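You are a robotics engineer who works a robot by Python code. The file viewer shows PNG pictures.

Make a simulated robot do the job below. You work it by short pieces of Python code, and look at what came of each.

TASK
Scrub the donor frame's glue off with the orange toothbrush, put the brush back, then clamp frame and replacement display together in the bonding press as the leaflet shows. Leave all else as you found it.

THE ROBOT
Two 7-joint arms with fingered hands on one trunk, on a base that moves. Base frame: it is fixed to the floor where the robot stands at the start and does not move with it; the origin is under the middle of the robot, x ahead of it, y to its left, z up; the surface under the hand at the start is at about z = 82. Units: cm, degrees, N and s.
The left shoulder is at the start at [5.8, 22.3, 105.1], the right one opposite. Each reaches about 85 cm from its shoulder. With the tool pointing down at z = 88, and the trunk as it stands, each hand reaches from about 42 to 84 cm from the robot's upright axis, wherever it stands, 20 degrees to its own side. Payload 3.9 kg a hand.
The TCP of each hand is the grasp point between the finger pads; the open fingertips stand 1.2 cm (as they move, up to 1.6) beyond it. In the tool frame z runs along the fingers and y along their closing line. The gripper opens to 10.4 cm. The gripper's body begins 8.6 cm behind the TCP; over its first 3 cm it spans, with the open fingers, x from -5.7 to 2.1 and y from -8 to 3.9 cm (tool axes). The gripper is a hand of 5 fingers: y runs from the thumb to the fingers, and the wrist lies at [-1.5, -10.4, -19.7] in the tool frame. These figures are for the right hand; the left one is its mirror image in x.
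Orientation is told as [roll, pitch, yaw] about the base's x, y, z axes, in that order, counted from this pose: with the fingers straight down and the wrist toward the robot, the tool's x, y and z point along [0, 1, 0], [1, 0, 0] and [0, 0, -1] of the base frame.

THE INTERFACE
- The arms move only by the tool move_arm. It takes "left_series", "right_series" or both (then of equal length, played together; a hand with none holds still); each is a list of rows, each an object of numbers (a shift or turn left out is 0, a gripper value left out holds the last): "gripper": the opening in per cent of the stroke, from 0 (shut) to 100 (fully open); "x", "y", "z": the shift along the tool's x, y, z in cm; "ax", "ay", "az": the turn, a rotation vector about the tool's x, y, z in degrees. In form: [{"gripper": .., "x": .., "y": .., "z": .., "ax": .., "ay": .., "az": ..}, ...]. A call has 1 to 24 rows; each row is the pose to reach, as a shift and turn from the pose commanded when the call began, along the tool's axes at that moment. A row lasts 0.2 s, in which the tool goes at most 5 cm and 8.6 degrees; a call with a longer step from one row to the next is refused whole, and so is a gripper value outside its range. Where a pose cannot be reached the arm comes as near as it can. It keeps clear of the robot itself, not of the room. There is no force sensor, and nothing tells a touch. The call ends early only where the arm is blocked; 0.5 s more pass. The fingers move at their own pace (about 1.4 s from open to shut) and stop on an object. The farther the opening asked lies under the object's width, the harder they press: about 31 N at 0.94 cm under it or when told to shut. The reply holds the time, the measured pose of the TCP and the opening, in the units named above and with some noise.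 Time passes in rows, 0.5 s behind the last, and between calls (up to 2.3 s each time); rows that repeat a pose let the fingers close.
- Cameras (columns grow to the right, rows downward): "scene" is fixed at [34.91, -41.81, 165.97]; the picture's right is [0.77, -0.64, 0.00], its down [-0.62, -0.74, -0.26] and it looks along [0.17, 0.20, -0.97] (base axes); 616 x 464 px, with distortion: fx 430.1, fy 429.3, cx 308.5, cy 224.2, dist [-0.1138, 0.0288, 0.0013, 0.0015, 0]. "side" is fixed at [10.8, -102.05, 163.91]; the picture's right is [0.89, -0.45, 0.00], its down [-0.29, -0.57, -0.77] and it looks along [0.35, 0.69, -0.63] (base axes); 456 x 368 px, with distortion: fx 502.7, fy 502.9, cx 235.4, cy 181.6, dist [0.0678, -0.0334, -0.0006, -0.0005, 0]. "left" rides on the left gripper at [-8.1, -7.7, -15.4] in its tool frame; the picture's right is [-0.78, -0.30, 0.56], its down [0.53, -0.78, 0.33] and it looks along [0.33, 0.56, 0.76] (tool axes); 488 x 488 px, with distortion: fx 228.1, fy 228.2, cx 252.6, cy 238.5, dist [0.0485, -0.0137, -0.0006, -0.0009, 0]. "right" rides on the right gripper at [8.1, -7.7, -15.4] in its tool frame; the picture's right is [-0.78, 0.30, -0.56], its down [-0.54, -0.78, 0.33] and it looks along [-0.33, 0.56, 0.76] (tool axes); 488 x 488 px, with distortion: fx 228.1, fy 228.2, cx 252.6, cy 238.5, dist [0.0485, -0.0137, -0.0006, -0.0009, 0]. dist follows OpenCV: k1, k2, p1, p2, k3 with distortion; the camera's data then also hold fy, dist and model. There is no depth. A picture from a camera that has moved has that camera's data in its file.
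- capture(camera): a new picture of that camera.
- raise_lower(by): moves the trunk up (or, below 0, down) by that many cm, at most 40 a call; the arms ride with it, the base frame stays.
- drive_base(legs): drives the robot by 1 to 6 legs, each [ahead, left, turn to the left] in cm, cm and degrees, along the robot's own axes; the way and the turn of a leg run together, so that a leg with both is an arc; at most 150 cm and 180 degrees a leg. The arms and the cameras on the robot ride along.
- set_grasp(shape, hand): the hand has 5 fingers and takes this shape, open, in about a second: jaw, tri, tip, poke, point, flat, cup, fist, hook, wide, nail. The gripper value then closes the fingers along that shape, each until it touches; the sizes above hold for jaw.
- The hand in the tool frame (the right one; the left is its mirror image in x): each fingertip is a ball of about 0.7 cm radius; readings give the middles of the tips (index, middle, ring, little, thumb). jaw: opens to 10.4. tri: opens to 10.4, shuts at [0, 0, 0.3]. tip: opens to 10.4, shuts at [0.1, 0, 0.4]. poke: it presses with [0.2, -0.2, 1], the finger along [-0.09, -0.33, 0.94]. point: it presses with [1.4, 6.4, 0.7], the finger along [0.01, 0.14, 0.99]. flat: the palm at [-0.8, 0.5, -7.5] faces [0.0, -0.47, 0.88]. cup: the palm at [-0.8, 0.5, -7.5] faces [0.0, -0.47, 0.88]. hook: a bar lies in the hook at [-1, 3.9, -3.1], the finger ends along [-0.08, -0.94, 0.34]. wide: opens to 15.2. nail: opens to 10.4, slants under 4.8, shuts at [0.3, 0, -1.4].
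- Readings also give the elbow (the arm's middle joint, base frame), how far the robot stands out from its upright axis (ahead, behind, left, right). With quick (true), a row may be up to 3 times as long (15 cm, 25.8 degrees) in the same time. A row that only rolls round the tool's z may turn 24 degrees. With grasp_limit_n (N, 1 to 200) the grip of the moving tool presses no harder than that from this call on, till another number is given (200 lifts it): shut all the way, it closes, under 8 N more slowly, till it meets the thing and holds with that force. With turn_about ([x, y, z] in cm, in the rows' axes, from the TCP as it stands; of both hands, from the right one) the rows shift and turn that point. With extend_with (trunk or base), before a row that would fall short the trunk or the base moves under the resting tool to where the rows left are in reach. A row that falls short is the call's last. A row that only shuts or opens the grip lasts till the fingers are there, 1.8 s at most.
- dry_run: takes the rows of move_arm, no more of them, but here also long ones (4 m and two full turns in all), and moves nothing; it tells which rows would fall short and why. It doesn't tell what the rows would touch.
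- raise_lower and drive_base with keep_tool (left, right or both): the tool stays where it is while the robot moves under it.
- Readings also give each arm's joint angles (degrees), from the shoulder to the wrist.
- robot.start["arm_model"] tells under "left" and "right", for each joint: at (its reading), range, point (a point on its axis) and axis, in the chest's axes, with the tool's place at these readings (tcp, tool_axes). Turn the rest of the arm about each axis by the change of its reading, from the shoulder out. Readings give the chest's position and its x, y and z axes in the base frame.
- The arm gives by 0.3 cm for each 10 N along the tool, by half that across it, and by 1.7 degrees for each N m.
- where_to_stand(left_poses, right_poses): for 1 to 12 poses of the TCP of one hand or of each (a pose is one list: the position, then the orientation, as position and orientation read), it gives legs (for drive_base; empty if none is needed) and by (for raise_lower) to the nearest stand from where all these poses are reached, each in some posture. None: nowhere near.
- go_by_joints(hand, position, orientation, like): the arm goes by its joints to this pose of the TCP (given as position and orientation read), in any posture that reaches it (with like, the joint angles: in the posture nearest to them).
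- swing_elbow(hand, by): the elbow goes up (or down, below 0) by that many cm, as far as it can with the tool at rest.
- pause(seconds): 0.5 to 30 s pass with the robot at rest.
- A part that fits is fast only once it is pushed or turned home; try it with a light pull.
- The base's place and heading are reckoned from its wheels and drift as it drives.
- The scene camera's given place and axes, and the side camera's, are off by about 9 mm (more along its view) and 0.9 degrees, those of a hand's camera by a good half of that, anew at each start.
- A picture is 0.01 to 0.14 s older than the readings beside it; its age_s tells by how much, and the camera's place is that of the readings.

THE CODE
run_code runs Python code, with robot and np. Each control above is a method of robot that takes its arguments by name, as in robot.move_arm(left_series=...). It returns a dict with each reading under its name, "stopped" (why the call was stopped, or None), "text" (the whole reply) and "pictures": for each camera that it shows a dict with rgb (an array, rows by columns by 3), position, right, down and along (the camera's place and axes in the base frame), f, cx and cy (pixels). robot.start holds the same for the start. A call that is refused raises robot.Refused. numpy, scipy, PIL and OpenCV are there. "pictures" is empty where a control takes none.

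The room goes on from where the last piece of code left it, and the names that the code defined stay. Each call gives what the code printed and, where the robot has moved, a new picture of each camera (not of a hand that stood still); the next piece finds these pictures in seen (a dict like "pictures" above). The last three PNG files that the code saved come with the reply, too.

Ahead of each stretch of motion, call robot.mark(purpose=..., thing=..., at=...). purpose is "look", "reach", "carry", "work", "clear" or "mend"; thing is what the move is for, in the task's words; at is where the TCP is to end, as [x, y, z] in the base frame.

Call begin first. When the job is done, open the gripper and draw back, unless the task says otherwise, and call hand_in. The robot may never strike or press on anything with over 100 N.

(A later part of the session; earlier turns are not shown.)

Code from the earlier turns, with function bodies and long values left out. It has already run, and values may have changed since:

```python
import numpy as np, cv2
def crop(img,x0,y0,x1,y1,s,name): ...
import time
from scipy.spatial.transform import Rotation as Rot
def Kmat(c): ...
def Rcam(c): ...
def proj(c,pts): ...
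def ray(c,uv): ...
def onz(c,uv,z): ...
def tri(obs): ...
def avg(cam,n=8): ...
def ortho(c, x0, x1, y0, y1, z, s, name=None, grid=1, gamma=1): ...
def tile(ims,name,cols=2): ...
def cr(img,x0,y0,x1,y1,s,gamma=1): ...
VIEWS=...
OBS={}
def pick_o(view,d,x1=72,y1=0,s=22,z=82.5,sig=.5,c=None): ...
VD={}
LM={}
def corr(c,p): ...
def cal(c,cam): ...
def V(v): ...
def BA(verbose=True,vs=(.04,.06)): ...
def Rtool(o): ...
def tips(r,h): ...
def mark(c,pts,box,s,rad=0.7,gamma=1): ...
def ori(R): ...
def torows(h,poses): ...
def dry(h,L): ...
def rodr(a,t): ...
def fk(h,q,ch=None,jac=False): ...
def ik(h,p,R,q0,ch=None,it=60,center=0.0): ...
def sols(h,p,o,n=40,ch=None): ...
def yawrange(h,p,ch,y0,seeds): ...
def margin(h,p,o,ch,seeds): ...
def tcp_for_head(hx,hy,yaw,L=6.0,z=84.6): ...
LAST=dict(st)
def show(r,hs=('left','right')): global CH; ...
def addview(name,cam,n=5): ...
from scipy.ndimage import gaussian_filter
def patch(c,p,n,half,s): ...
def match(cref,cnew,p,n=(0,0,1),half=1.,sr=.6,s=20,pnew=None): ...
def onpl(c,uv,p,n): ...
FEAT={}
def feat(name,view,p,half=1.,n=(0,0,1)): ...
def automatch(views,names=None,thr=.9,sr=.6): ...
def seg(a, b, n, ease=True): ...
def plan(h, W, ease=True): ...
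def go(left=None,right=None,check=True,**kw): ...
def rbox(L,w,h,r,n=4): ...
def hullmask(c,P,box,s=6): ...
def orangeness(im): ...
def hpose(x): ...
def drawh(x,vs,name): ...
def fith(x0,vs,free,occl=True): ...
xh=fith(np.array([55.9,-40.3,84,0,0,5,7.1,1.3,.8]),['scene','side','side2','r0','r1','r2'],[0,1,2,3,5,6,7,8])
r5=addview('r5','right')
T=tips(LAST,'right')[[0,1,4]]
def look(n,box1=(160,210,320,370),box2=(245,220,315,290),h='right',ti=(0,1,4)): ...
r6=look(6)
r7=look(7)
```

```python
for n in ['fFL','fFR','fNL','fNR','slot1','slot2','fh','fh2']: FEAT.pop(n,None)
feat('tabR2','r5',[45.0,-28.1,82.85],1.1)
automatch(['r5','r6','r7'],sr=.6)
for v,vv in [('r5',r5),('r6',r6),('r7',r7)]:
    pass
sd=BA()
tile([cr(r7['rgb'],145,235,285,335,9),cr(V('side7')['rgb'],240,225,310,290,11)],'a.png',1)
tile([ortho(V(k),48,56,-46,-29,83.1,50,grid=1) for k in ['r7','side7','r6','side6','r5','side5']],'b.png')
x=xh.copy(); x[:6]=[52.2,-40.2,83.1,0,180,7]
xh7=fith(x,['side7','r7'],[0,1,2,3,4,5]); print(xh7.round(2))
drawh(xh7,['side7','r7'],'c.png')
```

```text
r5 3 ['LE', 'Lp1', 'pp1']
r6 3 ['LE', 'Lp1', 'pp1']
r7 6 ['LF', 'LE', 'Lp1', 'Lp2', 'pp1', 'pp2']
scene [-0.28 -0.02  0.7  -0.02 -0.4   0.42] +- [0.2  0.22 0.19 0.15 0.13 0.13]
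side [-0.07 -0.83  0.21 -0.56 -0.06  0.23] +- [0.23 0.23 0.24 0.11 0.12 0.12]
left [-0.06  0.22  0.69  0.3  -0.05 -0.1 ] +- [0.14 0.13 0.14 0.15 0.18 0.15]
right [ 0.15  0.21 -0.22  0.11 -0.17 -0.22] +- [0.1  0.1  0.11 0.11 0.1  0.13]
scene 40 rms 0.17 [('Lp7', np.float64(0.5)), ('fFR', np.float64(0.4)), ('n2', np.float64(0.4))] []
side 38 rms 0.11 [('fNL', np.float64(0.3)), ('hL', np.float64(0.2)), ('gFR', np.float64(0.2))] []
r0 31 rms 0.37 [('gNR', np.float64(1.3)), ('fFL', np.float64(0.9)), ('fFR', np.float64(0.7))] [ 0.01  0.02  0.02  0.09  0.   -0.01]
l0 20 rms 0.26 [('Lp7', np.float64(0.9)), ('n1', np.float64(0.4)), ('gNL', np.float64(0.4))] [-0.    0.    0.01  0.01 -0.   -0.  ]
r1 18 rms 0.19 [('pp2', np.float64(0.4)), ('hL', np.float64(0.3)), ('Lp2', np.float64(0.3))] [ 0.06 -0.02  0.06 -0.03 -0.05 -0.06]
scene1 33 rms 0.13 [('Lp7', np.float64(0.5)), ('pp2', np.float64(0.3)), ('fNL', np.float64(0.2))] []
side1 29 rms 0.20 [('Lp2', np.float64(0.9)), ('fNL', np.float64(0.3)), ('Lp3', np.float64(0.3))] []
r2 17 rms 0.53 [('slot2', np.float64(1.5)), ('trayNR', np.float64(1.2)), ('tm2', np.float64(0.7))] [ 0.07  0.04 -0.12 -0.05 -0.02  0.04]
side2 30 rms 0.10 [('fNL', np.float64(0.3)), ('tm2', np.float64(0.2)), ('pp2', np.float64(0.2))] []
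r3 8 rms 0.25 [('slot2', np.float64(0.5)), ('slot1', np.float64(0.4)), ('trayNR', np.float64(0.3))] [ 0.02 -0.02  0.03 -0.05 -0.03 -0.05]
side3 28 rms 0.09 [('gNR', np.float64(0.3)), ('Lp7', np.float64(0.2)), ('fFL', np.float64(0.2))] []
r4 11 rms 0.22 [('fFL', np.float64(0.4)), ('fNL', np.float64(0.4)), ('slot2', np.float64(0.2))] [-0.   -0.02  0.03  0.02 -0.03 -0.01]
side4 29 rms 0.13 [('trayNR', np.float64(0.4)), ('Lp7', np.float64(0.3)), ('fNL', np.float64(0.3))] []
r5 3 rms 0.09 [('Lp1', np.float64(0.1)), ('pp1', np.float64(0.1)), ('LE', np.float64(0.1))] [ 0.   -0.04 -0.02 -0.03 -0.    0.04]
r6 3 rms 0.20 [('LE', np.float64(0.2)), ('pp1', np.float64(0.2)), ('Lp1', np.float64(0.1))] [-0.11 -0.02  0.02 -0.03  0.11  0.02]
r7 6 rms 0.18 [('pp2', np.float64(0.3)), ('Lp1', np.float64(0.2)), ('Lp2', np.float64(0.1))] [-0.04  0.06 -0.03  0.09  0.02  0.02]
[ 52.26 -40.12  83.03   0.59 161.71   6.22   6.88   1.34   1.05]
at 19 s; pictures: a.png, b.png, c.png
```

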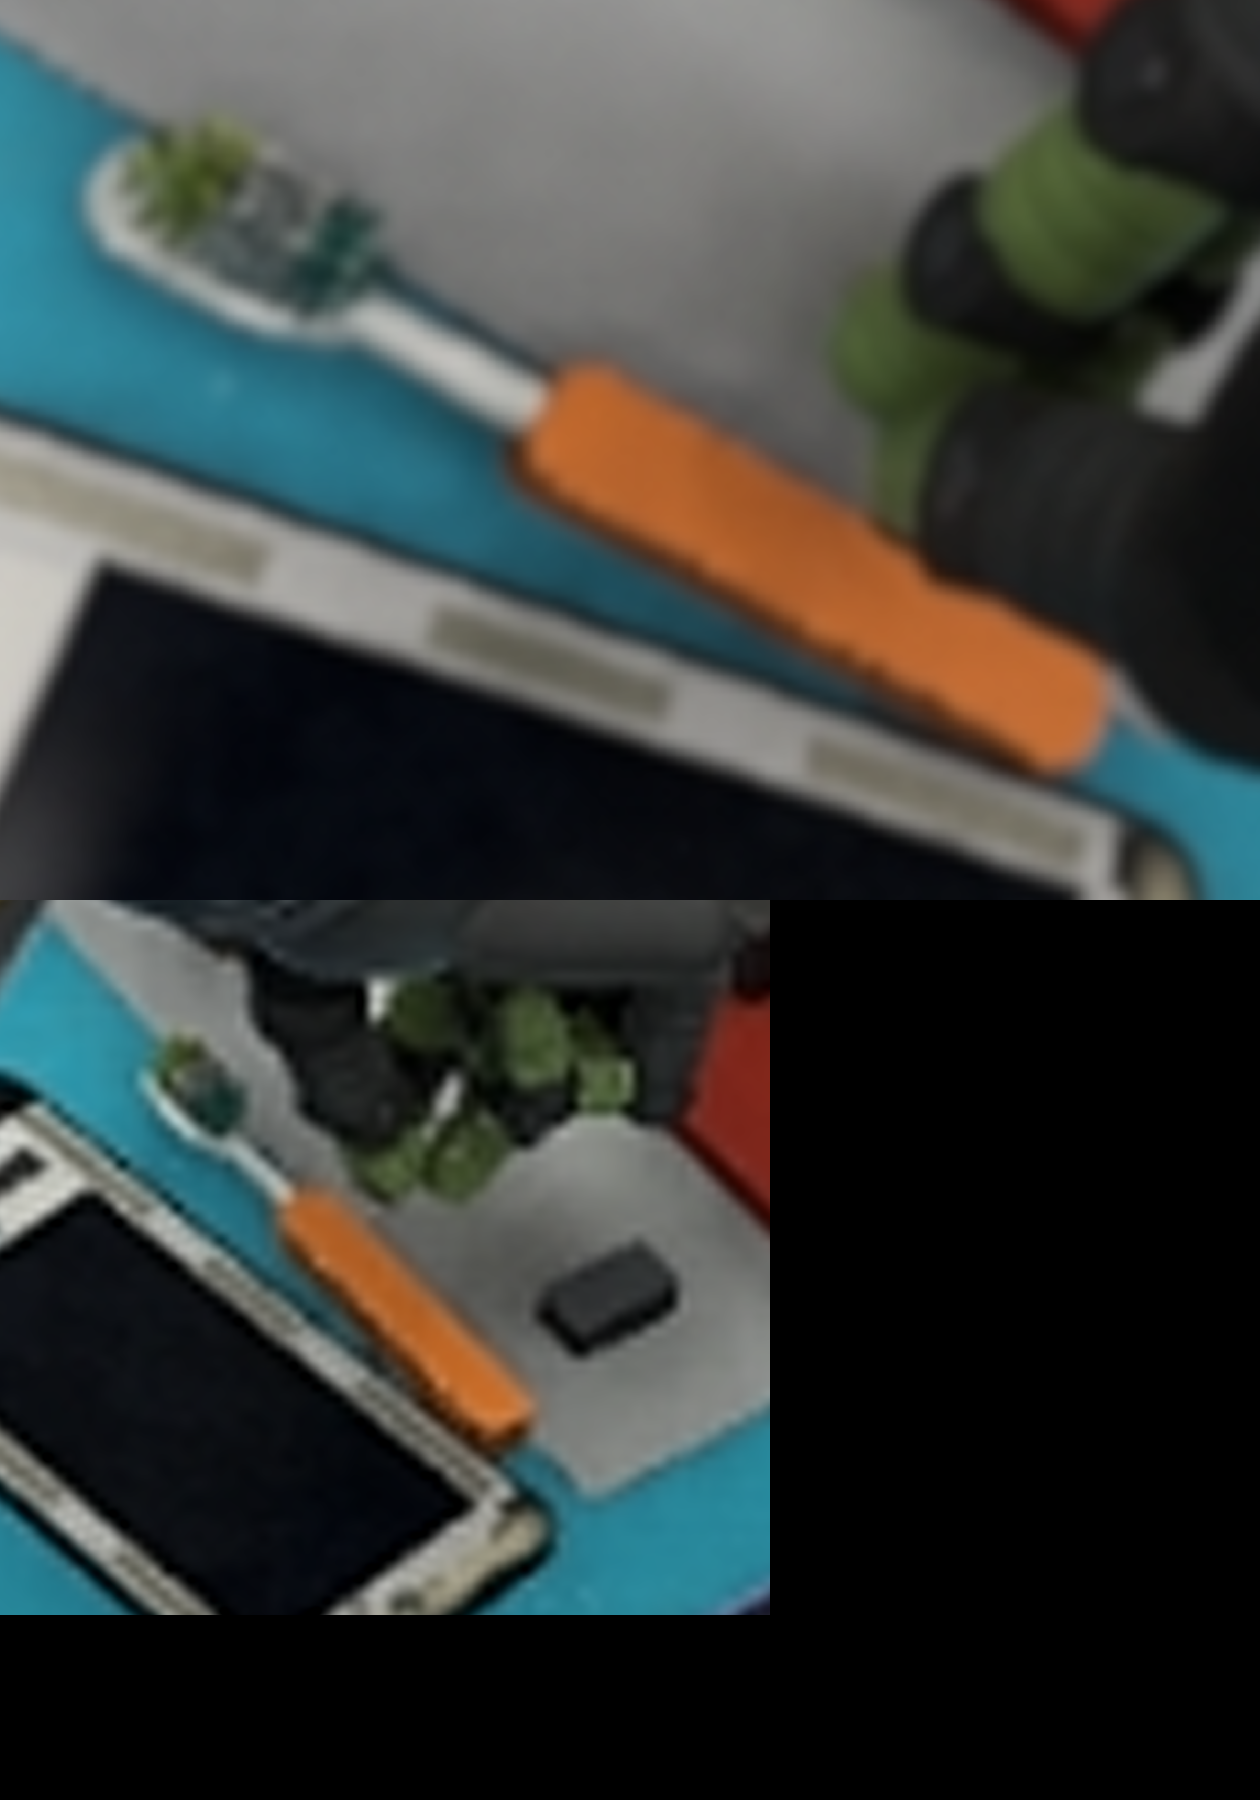

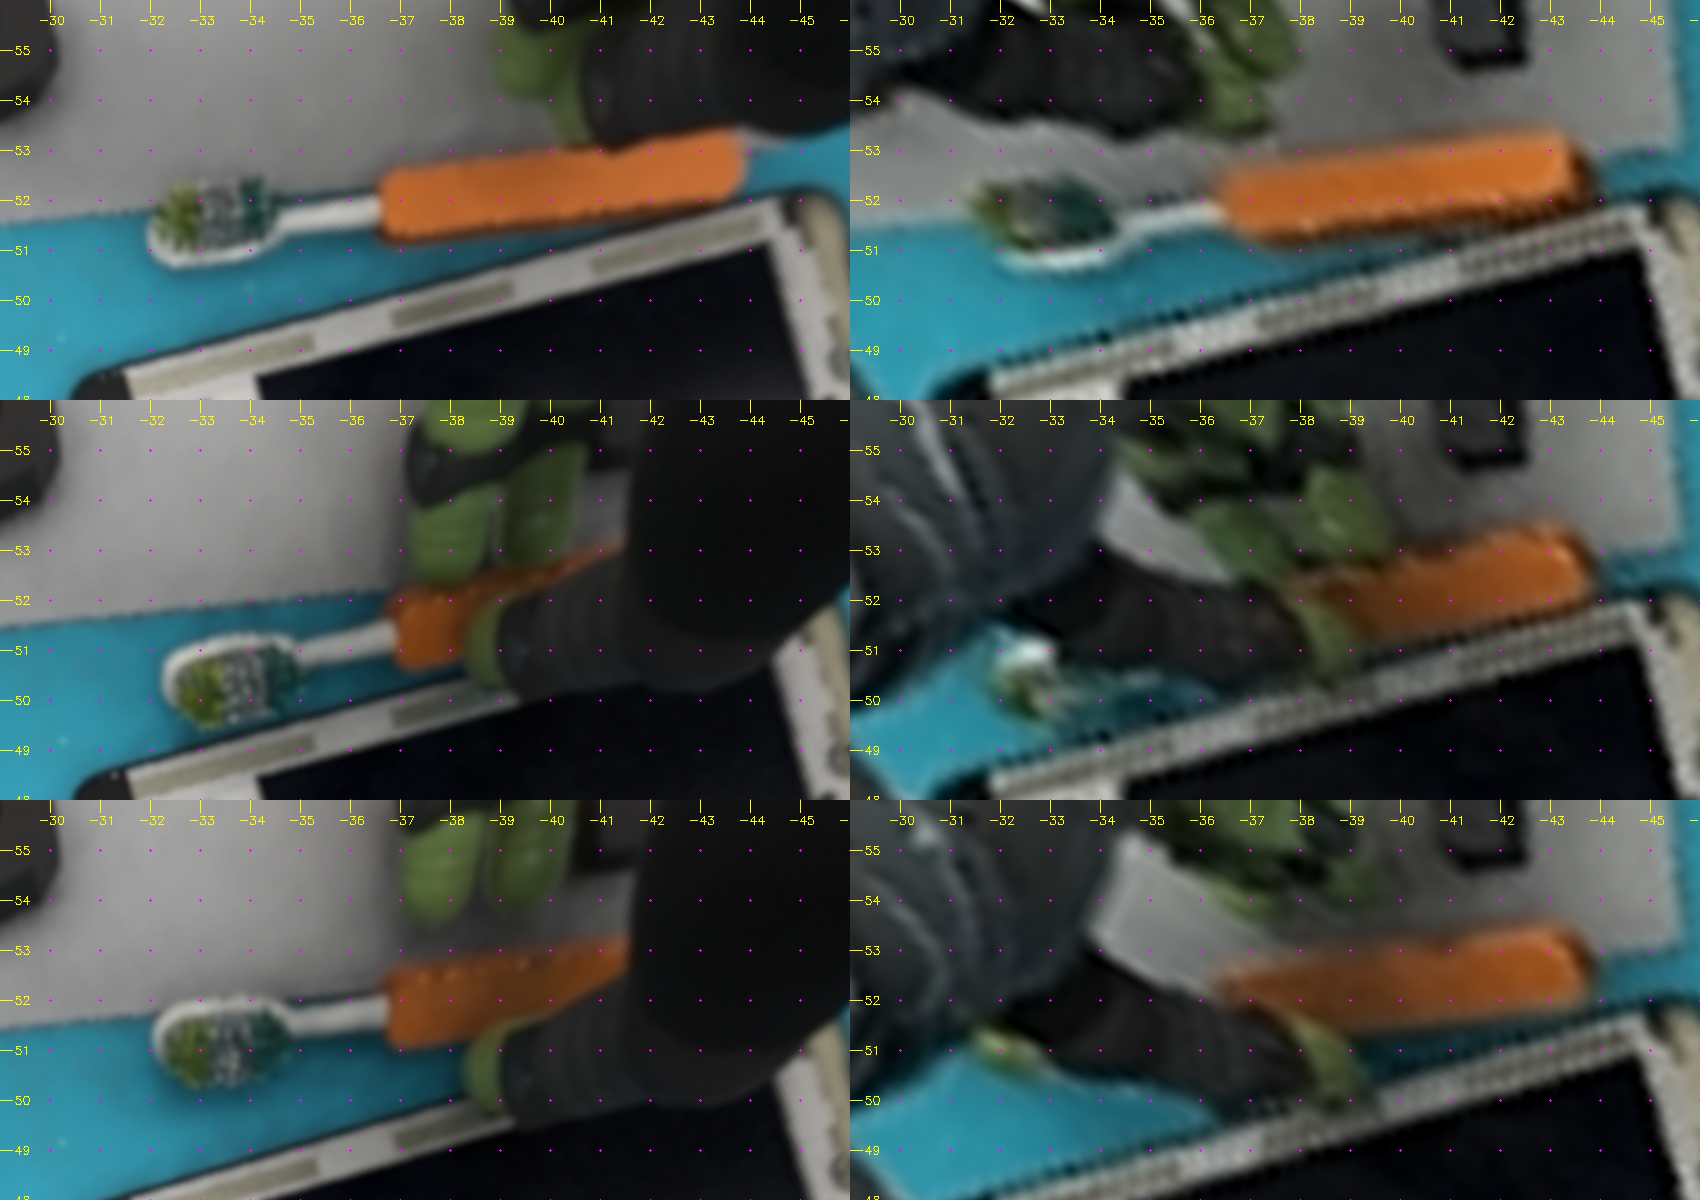

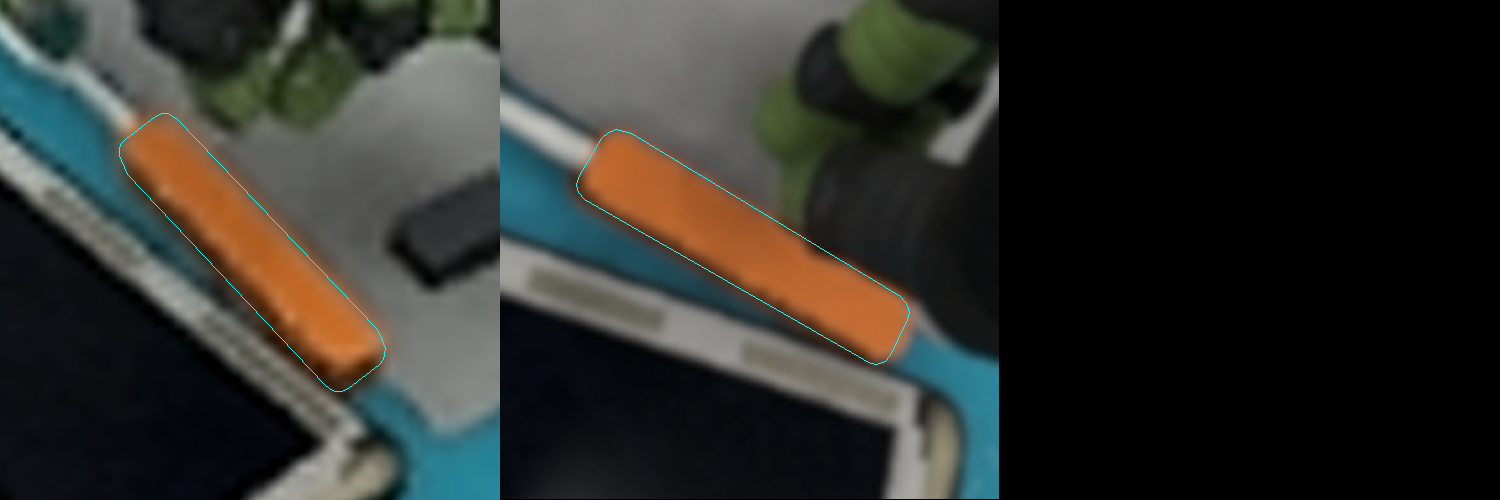

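```python
def axes2(yaw):
    a=np.radians(yaw); return np.array([np.sin(a),-np.cos(a),0]),np.array([np.cos(a),np.sin(a),0])  # u: toward camera end, v: away from robot
def samp(c,P):
    uv=proj(c,P).astype(np.float32); sh=uv.shape[:-1]; uv=uv.reshape(1,-1,2) if uv.ndim==2 else uv
    o=cv2.remap(c['rgb'].astype(np.float32),uv[...,0],uv[...,1],cv2.INTER_CUBIC,borderMode=cv2.BORDER_REPLICATE)
    H,W=c['rgb'].shape[:2]; ok=(uv[...,0]>1)&(uv[...,1]>1)&(uv[...,0]<W-2)&(uv[...,1]<H-2)
    return o.reshape(*sh,3),ok.reshape(sh)
def oview(c,ctr,yaw,hl,hw,s=50,rect=None,gamma=1,ticks=True):
    u,v=axes2(yaw); U,Vv=np.meshgrid(np.arange(-hl*s,hl*s)/s,-np.arange(-hw*s,hw*s)/s)
    im,ok=samp(c,np.array(ctr)+U[...,None]*u+Vv[...,None]*v); im=np.clip(im,0,255); im[~ok]=0
    im=(255*(im/255)**gamma).astype(np.uint8).copy()
    if ticks:
        for a in range(-int(hl),int(hl)+1):
            cv2.putText(im,str(a),(int((a+hl)*s)-6,12),0,.4,(255,255,0),1)
            for b in range(-int(hw),int(hw)+1): cv2.circle(im,(int(round((a+hl)*s)),int(round((hw-b)*s))),1,(255,0,255),-1)
        for b in range(-int(hw),int(hw)+1): cv2.putText(im,str(b),(2,int((hw-b)*s)+4),0,.4,(255,255,0),1)
    if rect is not None:
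        cv2.rectangle(im,(int(round((hl-rect[0]/2)*s)),int(round((hw-rect[1]/2)*s))),(int(round((hl+rect[0]/2)*s)),int(round((hw+rect[1]/2)*s))),(0,255,0),1)
    return im
F0=np.array([46.72,-39.17,82.8]); FY0=16.6
tile([oview(V(k),F0,FY0,9,4.5,50,(15.8,7.2)) for k in['r1','r2','r5','r0','side','scene1']],'a.png')
```

```text
at 19 s; pictures: a.png
```

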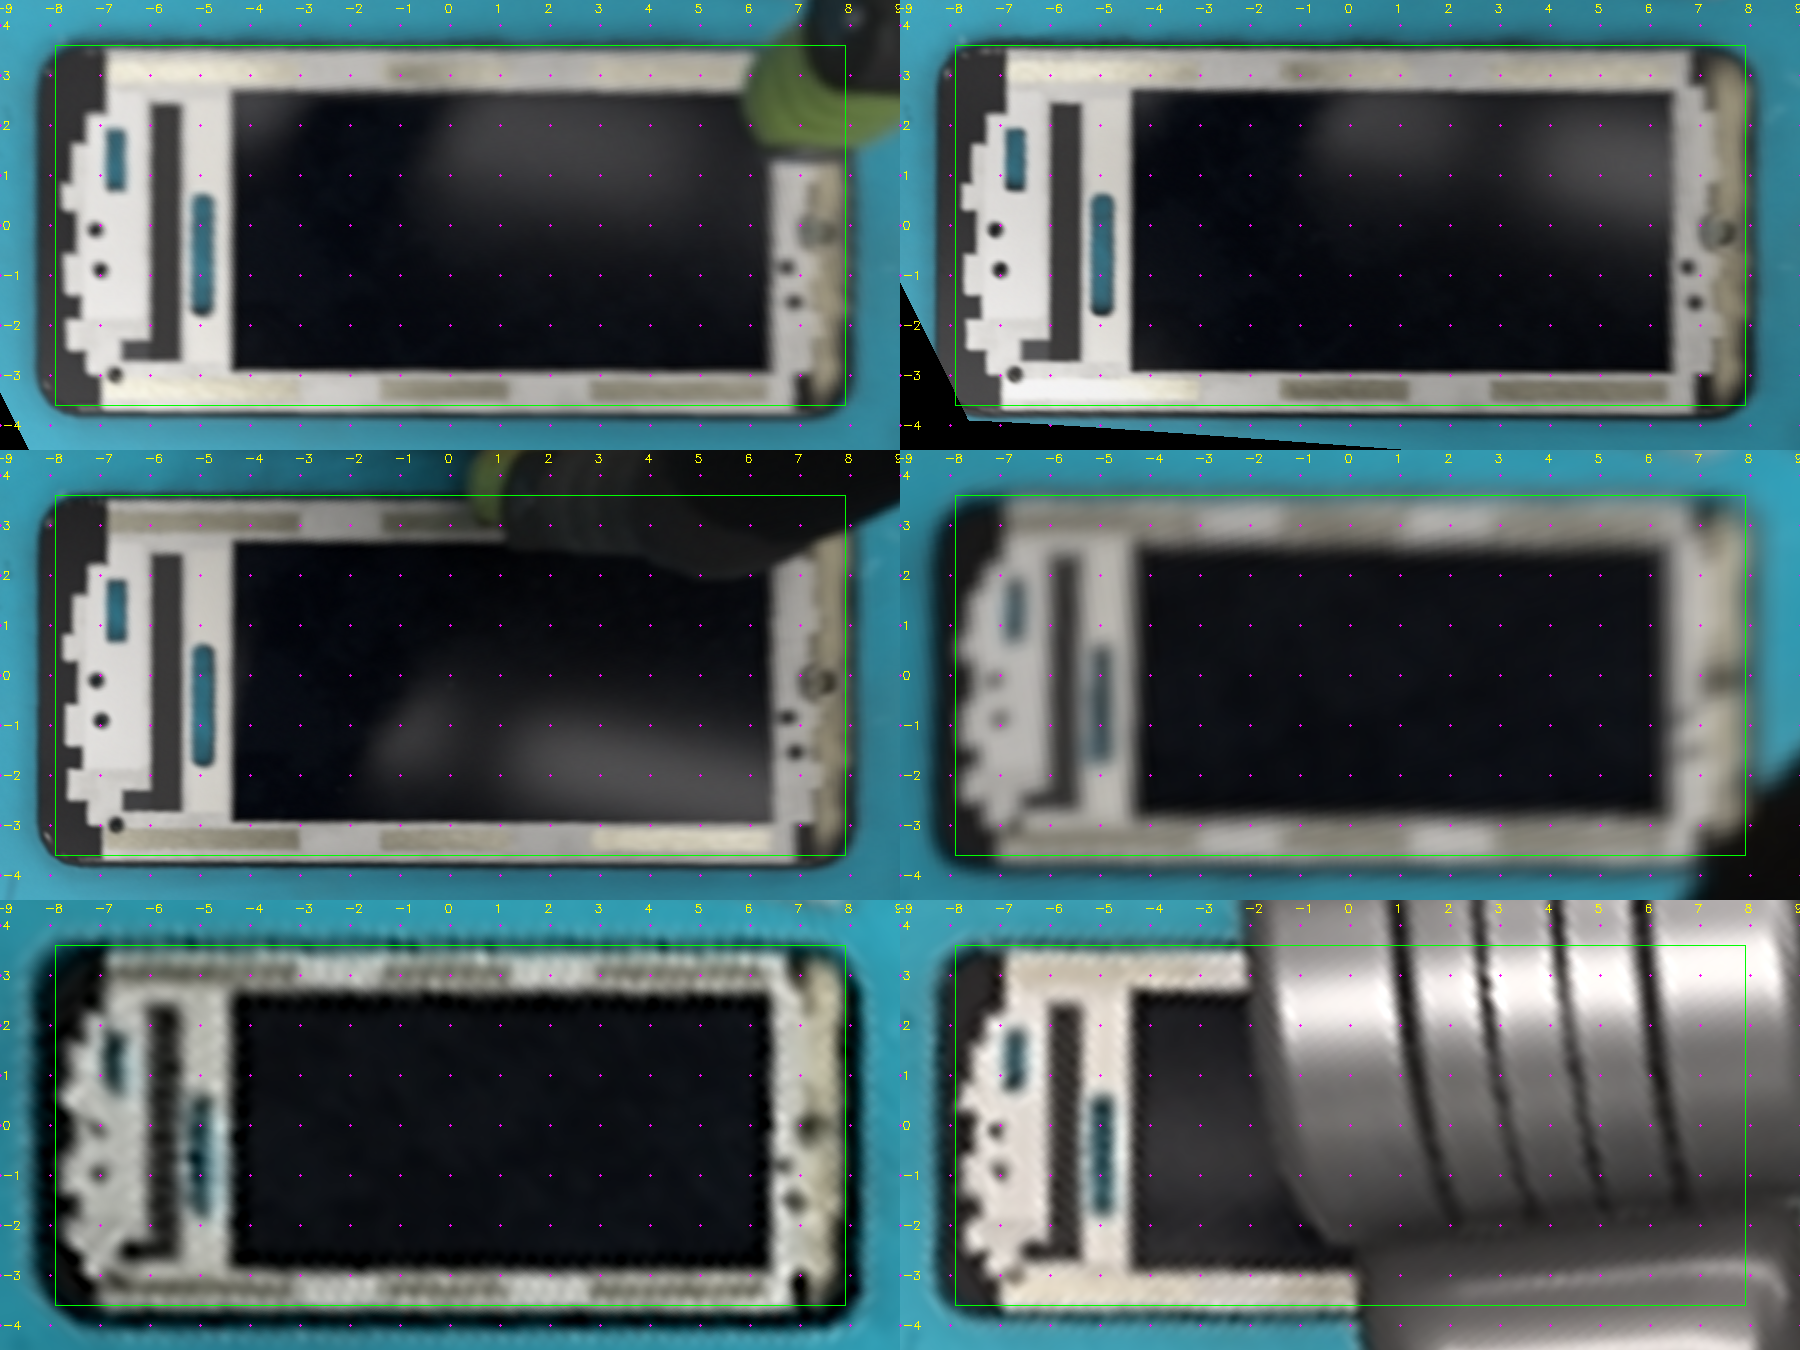

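```python
def Rpose(x): # columns u,v,n ; x=[cx,cy,cz,yaw,tilt about u,tilt about v]
    u,v=axes2(x[3]); return np.array([u,v,[0,0,1]]).T@Rot.from_euler('xy',x[4:6],degrees=True).as_matrix()
def ogrid(L,W,s): 
    U,Vv=np.meshgrid(np.arange(-L/2*s,L/2*s+1)/s,-np.arange(-W/2*s,W/2*s+1)/s); return np.stack([U,Vv,0*U],-1)
def osamp(c,x,G): return samp(c,x[:3]+G@Rpose(x).T)
def lnorm(g,m,sig):
    m=m.astype(float); mu=gaussian_filter(g*m,sig)/(gaussian_filter(m,sig)+1e-3); d=g-mu
    return d/np.sqrt(gaussian_filter(d*d*m,sig)/(gaussian_filter(m,sig)+1e-3)+15**2)
def track(tp,x0,cams,free=(0,1,3),blurs=(4,2,1.2),masks=None,verbose=True):
    x=np.array(x0,float); free=list(free); G=tp['G']; stp=np.array([.02,.02,.02,.1,.2,.2])
    for bl in blurs:
        for it in range(7):
            def feats(x):
                o=[]
                for n,c in enumerate(cams):
                    im,ok=osamp(c,x,G); o.append((gaussian_filter(tp['f'](im),bl),ok))
                return o
            f0=feats(x); Ms=[]; rs=[]; Ws=[]
            for n,(g,ok) in enumerate(f0):
                m=ok&tp['M']&(masks[n] if masks and masks[n] is not None else True); Ms.append(m)
                res=np.linalg.norm(cams[n]['position']-x[:3])/cams[n]['f']*tp['s']*.6
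                t=lnorm(gaussian_filter(tp['T'],np.hypot(bl,max(0,res-.5))),m,12); r=lnorm(g,m,12)-t; rs.append(r)
                e=gaussian_filter(r*r,5); Ws.append(m/(1+(e/.15)**2)/max(1,res))
            J=[]
            for k in free:
                d=np.zeros(6); d[k]=stp[k]; a=feats(x+d); b=feats(x-d)
                J.append(np.concatenate([((lnorm(a[n][0],Ms[n],12)-lnorm(b[n][0],Ms[n],12))/2).ravel() for n in range(len(cams))]))
            J=np.array(J).T; w=np.concatenate([w.ravel() for w in Ws]); r=np.concatenate([r.ravel() for r in rs])
            dz=-np.linalg.solve(J.T@(J*w[:,None])+1e-3*np.eye(len(free)),J.T@(w*r)); x[free]+=np.clip(dz*1.2,-12,12)*stp[free]
            if np.abs(dz).max()<.1: break
    if verbose: print('fit',x.round(2),'inlier',[round(float((w*max(1,np.linalg.norm(c['position']-x[:3])/c['f']*tp['s']*.6)).sum()/tp['M'].sum()),2) for w,c in zip(Ws,cams)])
    return x
u,v=axes2(FY0); XF0=np.r_[F0-.04*u-.115*v,FY0,0,0]
G=ogrid(16.4,7.5,15); gray=lambda im:im.mean(-1)
a,oka=osamp(V('r2'),XF0,G); b,okb=osamp(V('r1'),XF0,G); a[~oka]=b[~oka]
M=~((G[...,0]>-3.9)&(G[...,0]<6.1)&(np.abs(G[...,1])<2.4))&(G[...,0]<7.2)&(np.abs(G[...,1])<3.55)&(G[...,0]>-8)
TF=dict(G=G,T=gray(a),M=M,f=gray,s=15)
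XF=track(TF,XF0+[.4,0,0,-1.5,0,0],[V('r7')]); track(TF,XF,[V('side7')]); track(TF,XF,[V('r7'),V('side7')],free=range(6))
```

```text
fit [ 46.93 -39.03  82.8   14.87   0.     0.  ] inlier [0.84]
fit [ 46.93 -39.    82.8   14.95   0.     0.  ] inlier [0.7]
fit [ 46.93 -39.02  82.82  14.89  -0.46   0.09] inlier [0.84, 0.71]
at 19 s; pictures: none, as the robot has not moved
```

```python
robot.mark(purpose='mend',thing='donor frame, to make room for rolling the toothbrush',at=[44.4,-39.3,83.6])
r=go(right=plan('right',[([46.9,-39.0,85.0],[0,0,15],35,5),([46.9,-39.0,83.6],None,None,3),(None,None,None,1),([44.4,-39.3,83.6],[0,0,6],None,5),(None,None,None,1)]),grasp_limit_n=15)
r=go(right=plan('right',[([44.4,-39.3,85.2],None,None,2),([50.2,-42.2,85.4],[0,0,6.2],None,4)]))
r8=look(8)
XF=track(TF,[44.4,-39.3,82.8,6,0,0],[V('r8')]); 
x=fith(xh7.copy(),['side8','r8'],[0,1,5]); print(x.round(2))
```

```text
t 22.6 stopped None base [-0.18, 0.06, -0.2] chest [1.99, -0.25, 105.6]
right [44.57, -39.41, 83.62] [0.4, 0.0, 5.9] cmd [ 44.4 -39.3  83.6] [0. 0. 6.] w 3.69 q [ 56.  92. -50. 121.  71. -52.  31.]
   tips [[0.85, 2.5, 0.43], [-0.8, 2.56, 0.44], [-2.47, -0.82, -5.54], [-3.68, -0.82, -6.22], [-0.04, -2.6, 0.28]]
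t 24.2 stopped None base [-0.18, 0.06, -0.2] chest [1.9, -0.29, 105.8]
right [50.16, -42.41, 85.43] [0.4, 0.0, 6.0] cmd [ 50.2 -42.2  85.4] [0.  0.  6.2] w 3.83 q [ 60.  82. -46. 107.  75. -60.  19.]
   tips [[0.85, 2.5, 0.43], [-0.8, 2.56, 0.44], [-2.47, -0.82, -5.54], [-3.68, -0.82, -6.22], [0.01, -2.68, 0.29]]
[[ 52.56 -41.3   85.01]
 [ 52.79 -42.93  84.98]
 [ 47.49 -42.68  85.14]]
fit [ 45.11 -39.41  82.8    9.63   0.     0.  ] inlier [0.75]
[ 52.1  -40.1   83.03   0.59 161.71   5.09   6.88   1.34   1.05]
at 24 s; pictures: scene, right, side, a.png
```

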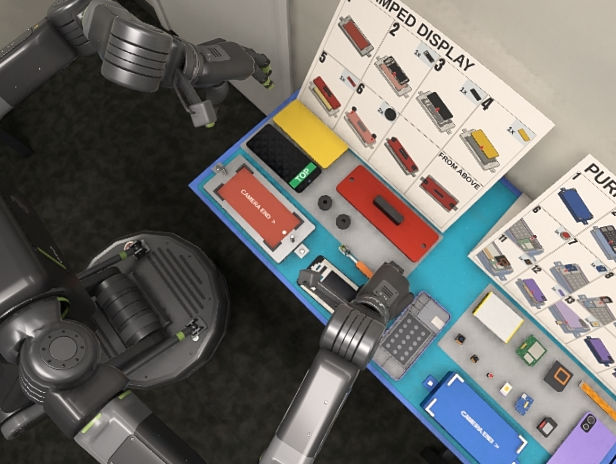

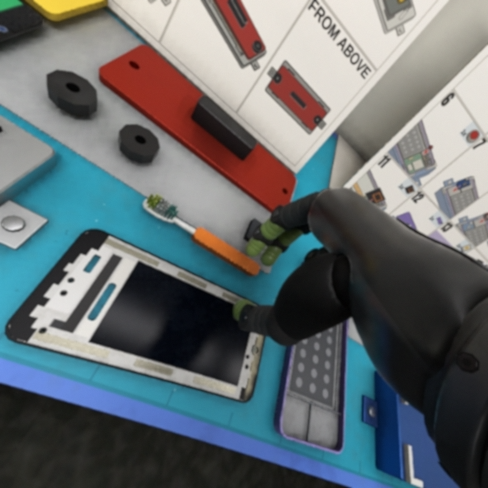

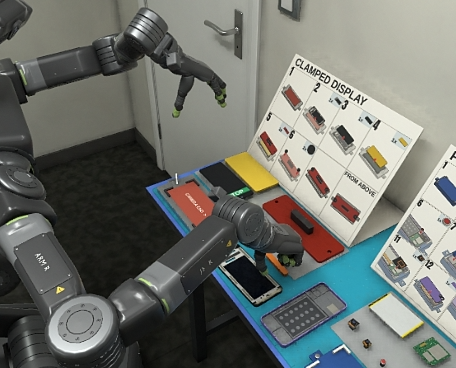

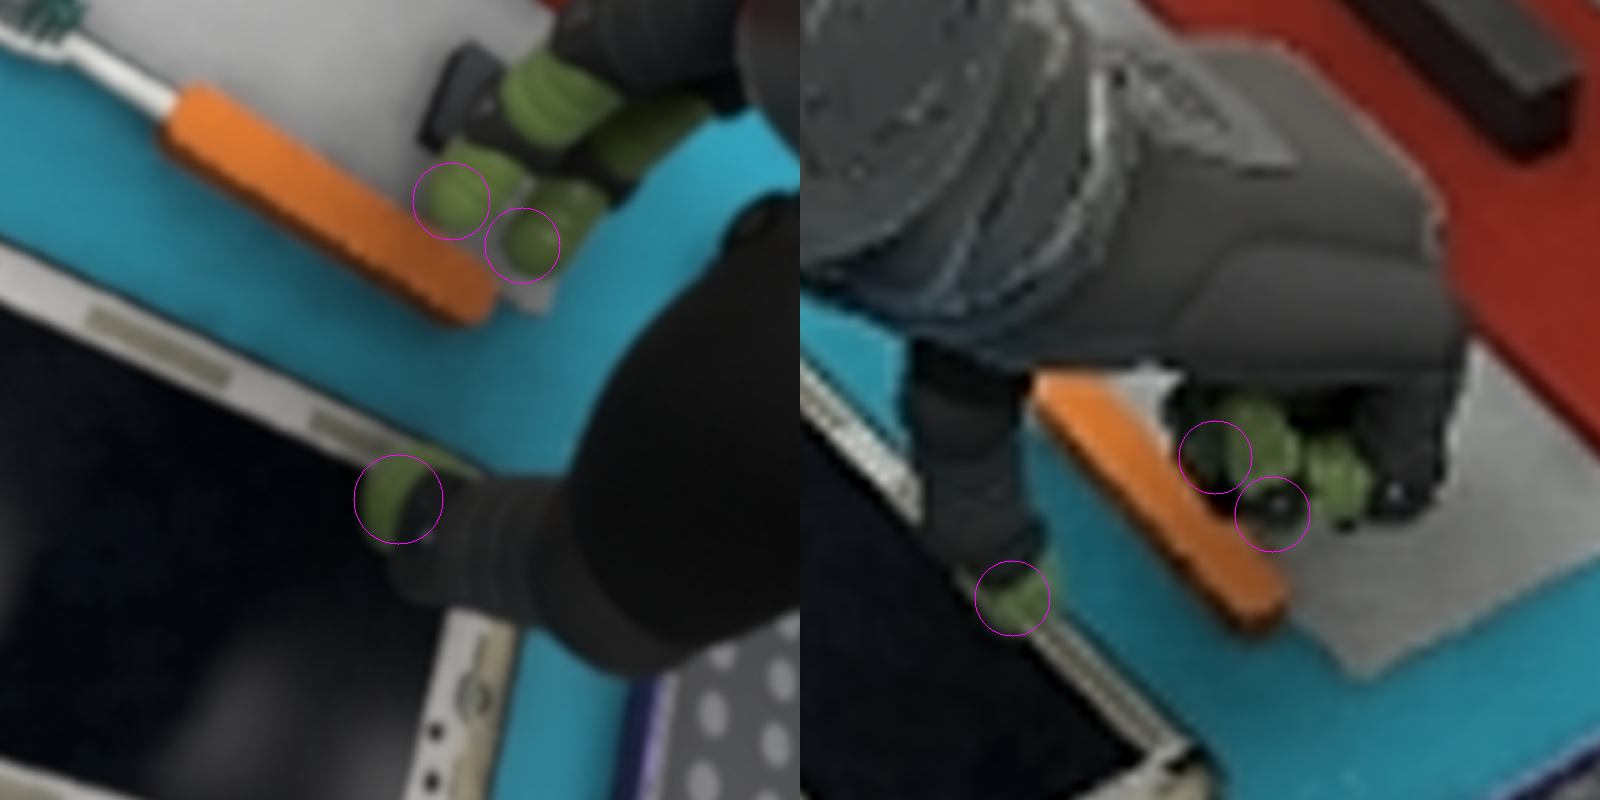

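```python
feat('hL2','r2',LM['hL'],.9); feat('n1b','r2',LM['n1'],.7); feat('n2b','r2',LM['n2'],.7); feat('hR2','r1',LM['hR'],.8)
feat('pc1','r2',[58.4,-22.9,83.33],1.); feat('pc2','r2',[65.3,-22.3,83.33],.9); feat('prc','r5',[49.7,-26.3,83.9],.9)
feat('pp3','r8',[42.8,-51.5,82.9],1.3); feat('pp4','r8',[47,-52,82.9],1.3)
NEW=['hL2','n1b','n2b','hR2','pc1','pc2','prc','pp3','pp4','tabR2']
automatch(['scene','side','r0','l0','r1','r2','r3','r4','r5','r6','r7'],NEW,sr=.5,thr=.92); automatch(['r8'],sr=.5)
for k in [k for k in OBS if k[1] in('side1','side3','side4','scene1') and k[0] in('L6','L2x','L3','L4','L2','L5','Lp3','Lp4','Lp5','L1x','Lp6','Lp7')]: del OBS[k]
t=time.time(); sd=BA(vs=(.06,.08)); print(time.time()-t)
for n in ['dot','O','fFL','fNR','hL','n1','trayNR']+NEW:
    if n in sd: print(n,LM[n].round(2),sd[n].round(2))
tile([ortho(V(k),48,56,-46,-29,83.55,50,grid=1) for k in ['r7','side7','r8','side8']],'b.png')
```

```text
scene 5 ['n1b', 'n2b', 'pc1', 'prc', 'pp4']
side 4 ['n1b', 'n2b', 'pc1', 'pp4']
r0 4 ['n1b', 'n2b', 'pc1', 'pc2']
l0 2 ['n1b', 'pc1']
r1 7 ['hL2', 'n1b', 'n2b', 'pc1', 'pc2', 'prc', 'pp4']
r2 0 []
r3 5 ['hL2', 'n1b', 'n2b', 'pc1', 'pc2']
r4 5 ['hL2', 'n2b', 'pc1', 'pc2', 'pp4']
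r5 6 ['hL2', 'n1b', 'n2b', 'pc1', 'pc2', 'pp4']
r6 6 ['hL2', 'n1b', 'n2b', 'pc1', 'prc', 'pp4']
r7 7 ['hL2', 'n1b', 'n2b', 'pc1', 'pc2', 'prc', 'pp4']
r8 9 ['LE', 'Lp1', 'hL2', 'n1b', 'n2b', 'hR2', 'pc1', 'pc2', 'prc']
scene [-0.29  0.07  0.64 -0.08 -0.41  0.4 ] +- [0.21 0.23 0.22 0.16 0.14 0.14]
side [-0.18 -0.72  0.11 -0.61 -0.11  0.24] +- [0.25 0.24 0.29 0.12 0.13 0.13]
left [-0.12  0.23  0.66  0.26 -0.09 -0.12] +- [0.15 0.14 0.15 0.16 0.19 0.16]
right [ 0.17  0.26 -0.25  0.01 -0.1  -0.3 ] +- [0.1  0.1  0.12 0.13 0.11 0.14]
scene 45 rms 0.20 [('Lp7', np.float64(0.8)), ('fFR', np.float64(0.5)), ('n2b', np.float64(0.4))] []
side 42 rms 0.17 [('pc1', np.float64(0.8)), ('fNL', np.float64(0.3)), ('n2b', np.float64(0.3))] []
r0 35 rms 0.39 [('gNR', np.float64(1.3)), ('fFL', np.float64(0.9)), ('pc2', np.float64(0.9))] [ 0.02  0.05  0.04  0.1  -0.    0.  ]
l0 22 rms 0.20 [('Lp7', np.float64(0.5)), ('gNL', np.float64(0.4)), ('n1', np.float64(0.4))] [-0.    0.01  0.01  0.02 -0.   -0.01]
r1 26 rms 0.19 [('pp2', np.float64(0.4)), ('pc2', np.float64(0.3)), ('pc1', np.float64(0.3))] [ 0.07 -0.03  0.08  0.   -0.06 -0.06]
scene1 21 rms 0.12 [('pp2', np.float64(0.3)), ('fNL', np.float64(0.2)), ('gNR', np.float64(0.2))] []
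side1 17 rms 0.24 [('Lp2', np.float64(0.8)), ('fNL', np.float64(0.3)), ('slot1', np.float64(0.2))] []
r2 22 rms 0.46 [('slot2', np.float64(1.4)), ('trayNR', np.float64(1.3)), ('tm2', np.float64(0.6))] [ 0.07  0.05 -0.11 -0.05 -0.03  0.03]
side2 30 rms 0.10 [('fNL', np.float64(0.3)), ('tm2', np.float64(0.2)), ('Lp7', np.float64(0.2))] []
r3 13 rms 0.22 [('slot2', np.float64(0.5)), ('slot1', np.float64(0.4)), ('trayNR', np.float64(0.3))] [ 0.02 -0.04  0.04 -0.04 -0.02 -0.06]
side3 16 rms 0.11 [('gNR', np.float64(0.3)), ('pp2', np.float64(0.1)), ('trayNR', np.float64(0.1))] []
r4 16 rms 0.21 [('fNL', np.float64(0.4)), ('fFL', np.float64(0.3)), ('slot2', np.float64(0.3))] [-0.01 -0.03  0.05  0.05 -0.05  0.01]
side4 17 rms 0.15 [('trayNR', np.float64(0.4)), ('fNL', np.float64(0.3)), ('pp2', np.float64(0.2))] []
r5 10 rms 0.16 [('pc2', np.float64(0.3)), ('pc1', np.float64(0.3)), ('n1b', np.float64(0.2))] [ 0.01 -0.04 -0.02 -0.05  0.06  0.04]
r6 9 rms 0.11 [('pp4', np.float64(0.2)), ('hL2', np.float64(0.2)), ('prc', np.float64(0.1))] [-0.15 -0.    0.02 -0.06  0.09  0.03]
r7 13 rms 0.13 [('pp2', np.float64(0.3)), ('Lp1', np.float64(0.2)), ('prc', np.float64(0.1))] [-0.05  0.1  -0.02  0.04  0.01  0.05]
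r8 10 rms 0.22 [('pc2', np.float64(0.4)), ('prc', np.float64(0.4)), ('pc1', np.float64(0.3))] [ 0.04 -0.04 -0.08  0.01  0.   -0.06]
13.253802299499512
dot [ 44.53 -23.14  84.04] [0.11 0.1  0.12]
O [ 54.92 -16.07  83.7 ] [0.11 0.11 0.12]
fFL [ 48.02 -34.28  82.77] [0.1  0.1  0.11]
fNR [ 45.74 -46.06  82.79] [0.1  0.1  0.11]
hL [ 62.19 -22.99  83.35] [0.12 0.1  0.13]
n1 [ 54.6  -23.52  84.38] [0.11 0.1  0.13]
trayNR [ 53.42 -45.33  82.6 ] [0.1  0.1  0.12]
hL2 [ 62.32 -22.91  83.19] [0.12 0.1  0.13]
n1b [ 54.6  -23.51  84.35] [0.1  0.1  0.12]
n2b [ 54.88 -28.75  84.32] [0.1  0.09 0.12]
hR2 [ 64.15 -42.46  83.3 ] [0.15 0.11 0.16]
pc1 [ 58.71 -22.64  82.82] [0.11 0.1  0.12]
pc2 [ 65.52 -22.2   83.15] [0.13 0.11 0.14]
prc [ 49.76 -26.2   83.7 ] [0.1  0.1  0.13]
pp4 [ 47.03 -52.21  82.73] [0.11 0.11 0.12]
at 24 s; pictures: b.png
```

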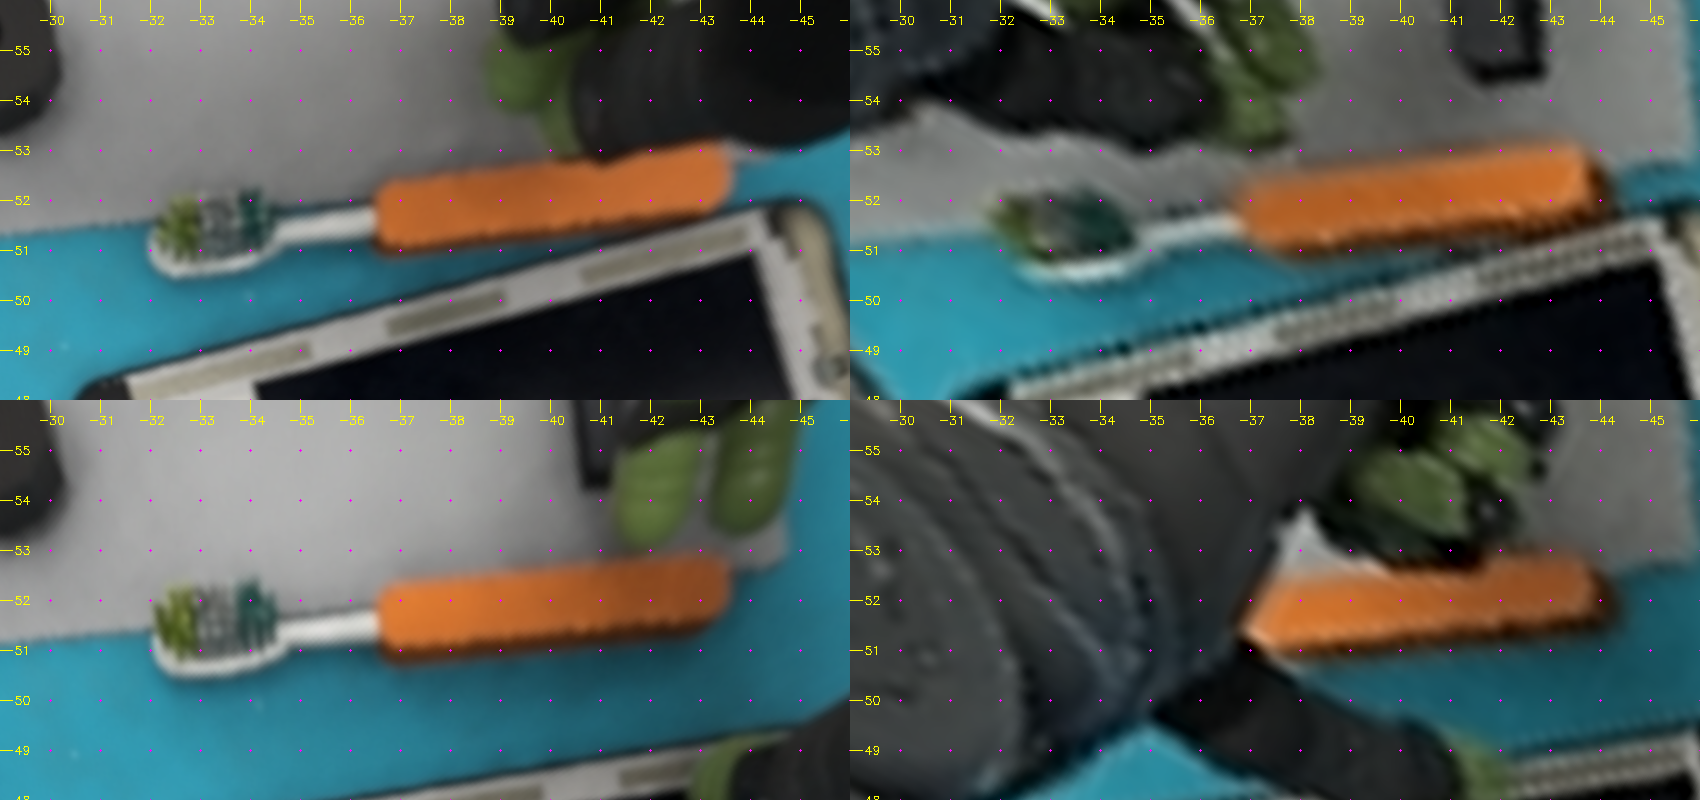

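```python
def rollpath(p0,yaw,prof):
    u,v=axes2(yaw); return [(np.array(p0)-v*a+np.array([0,0,b]),[0,0,yaw],None,n) for a,b,n in prof]
p0=[49.5,-42.0,84.18]
robot.mark(purpose='mend',thing='orange toothbrush, rolled bristles down',at=[47.5,-42.2,85.6])
r=go(right=plan('right',rollpath(p0,5,[(0,.8,2),(0,0,2),(0,0,1),(.55,.17,2),(1.05,.2,2),(1.5,.14,2),(1.8,.08,1),(1.8,.08,1),(1.9,1.5,2)]),ease=False))
r9=look(9)
tile([ortho(V(k),46,54,-46,-29,83.3,50,grid=1) for k in ['r9','side9']],'b.png')
```

```text
t 27.6 stopped None base [-0.18, 0.06, -0.2] chest [1.85, -0.28, 105.81]
right [47.54, -42.15, 85.86] [0.4, 0.1, 5.0] cmd [ 47.61 -42.17  85.68] [0. 0. 5.] w 3.83 q [ 58.  88. -46. 113.  76. -58.  23.]
   tips [[0.85, 2.5, 0.43], [-0.8, 2.56, 0.44], [-2.47, -0.82, -5.54], [-3.68, -0.82, -6.22], [0.01, -2.68, 0.29]]
[[ 49.96 -41.08  85.43]
 [ 50.16 -42.72  85.41]
 [ 44.87 -42.37  85.57]]
at 28 s; pictures: scene, right, side, a.png, b.png
```

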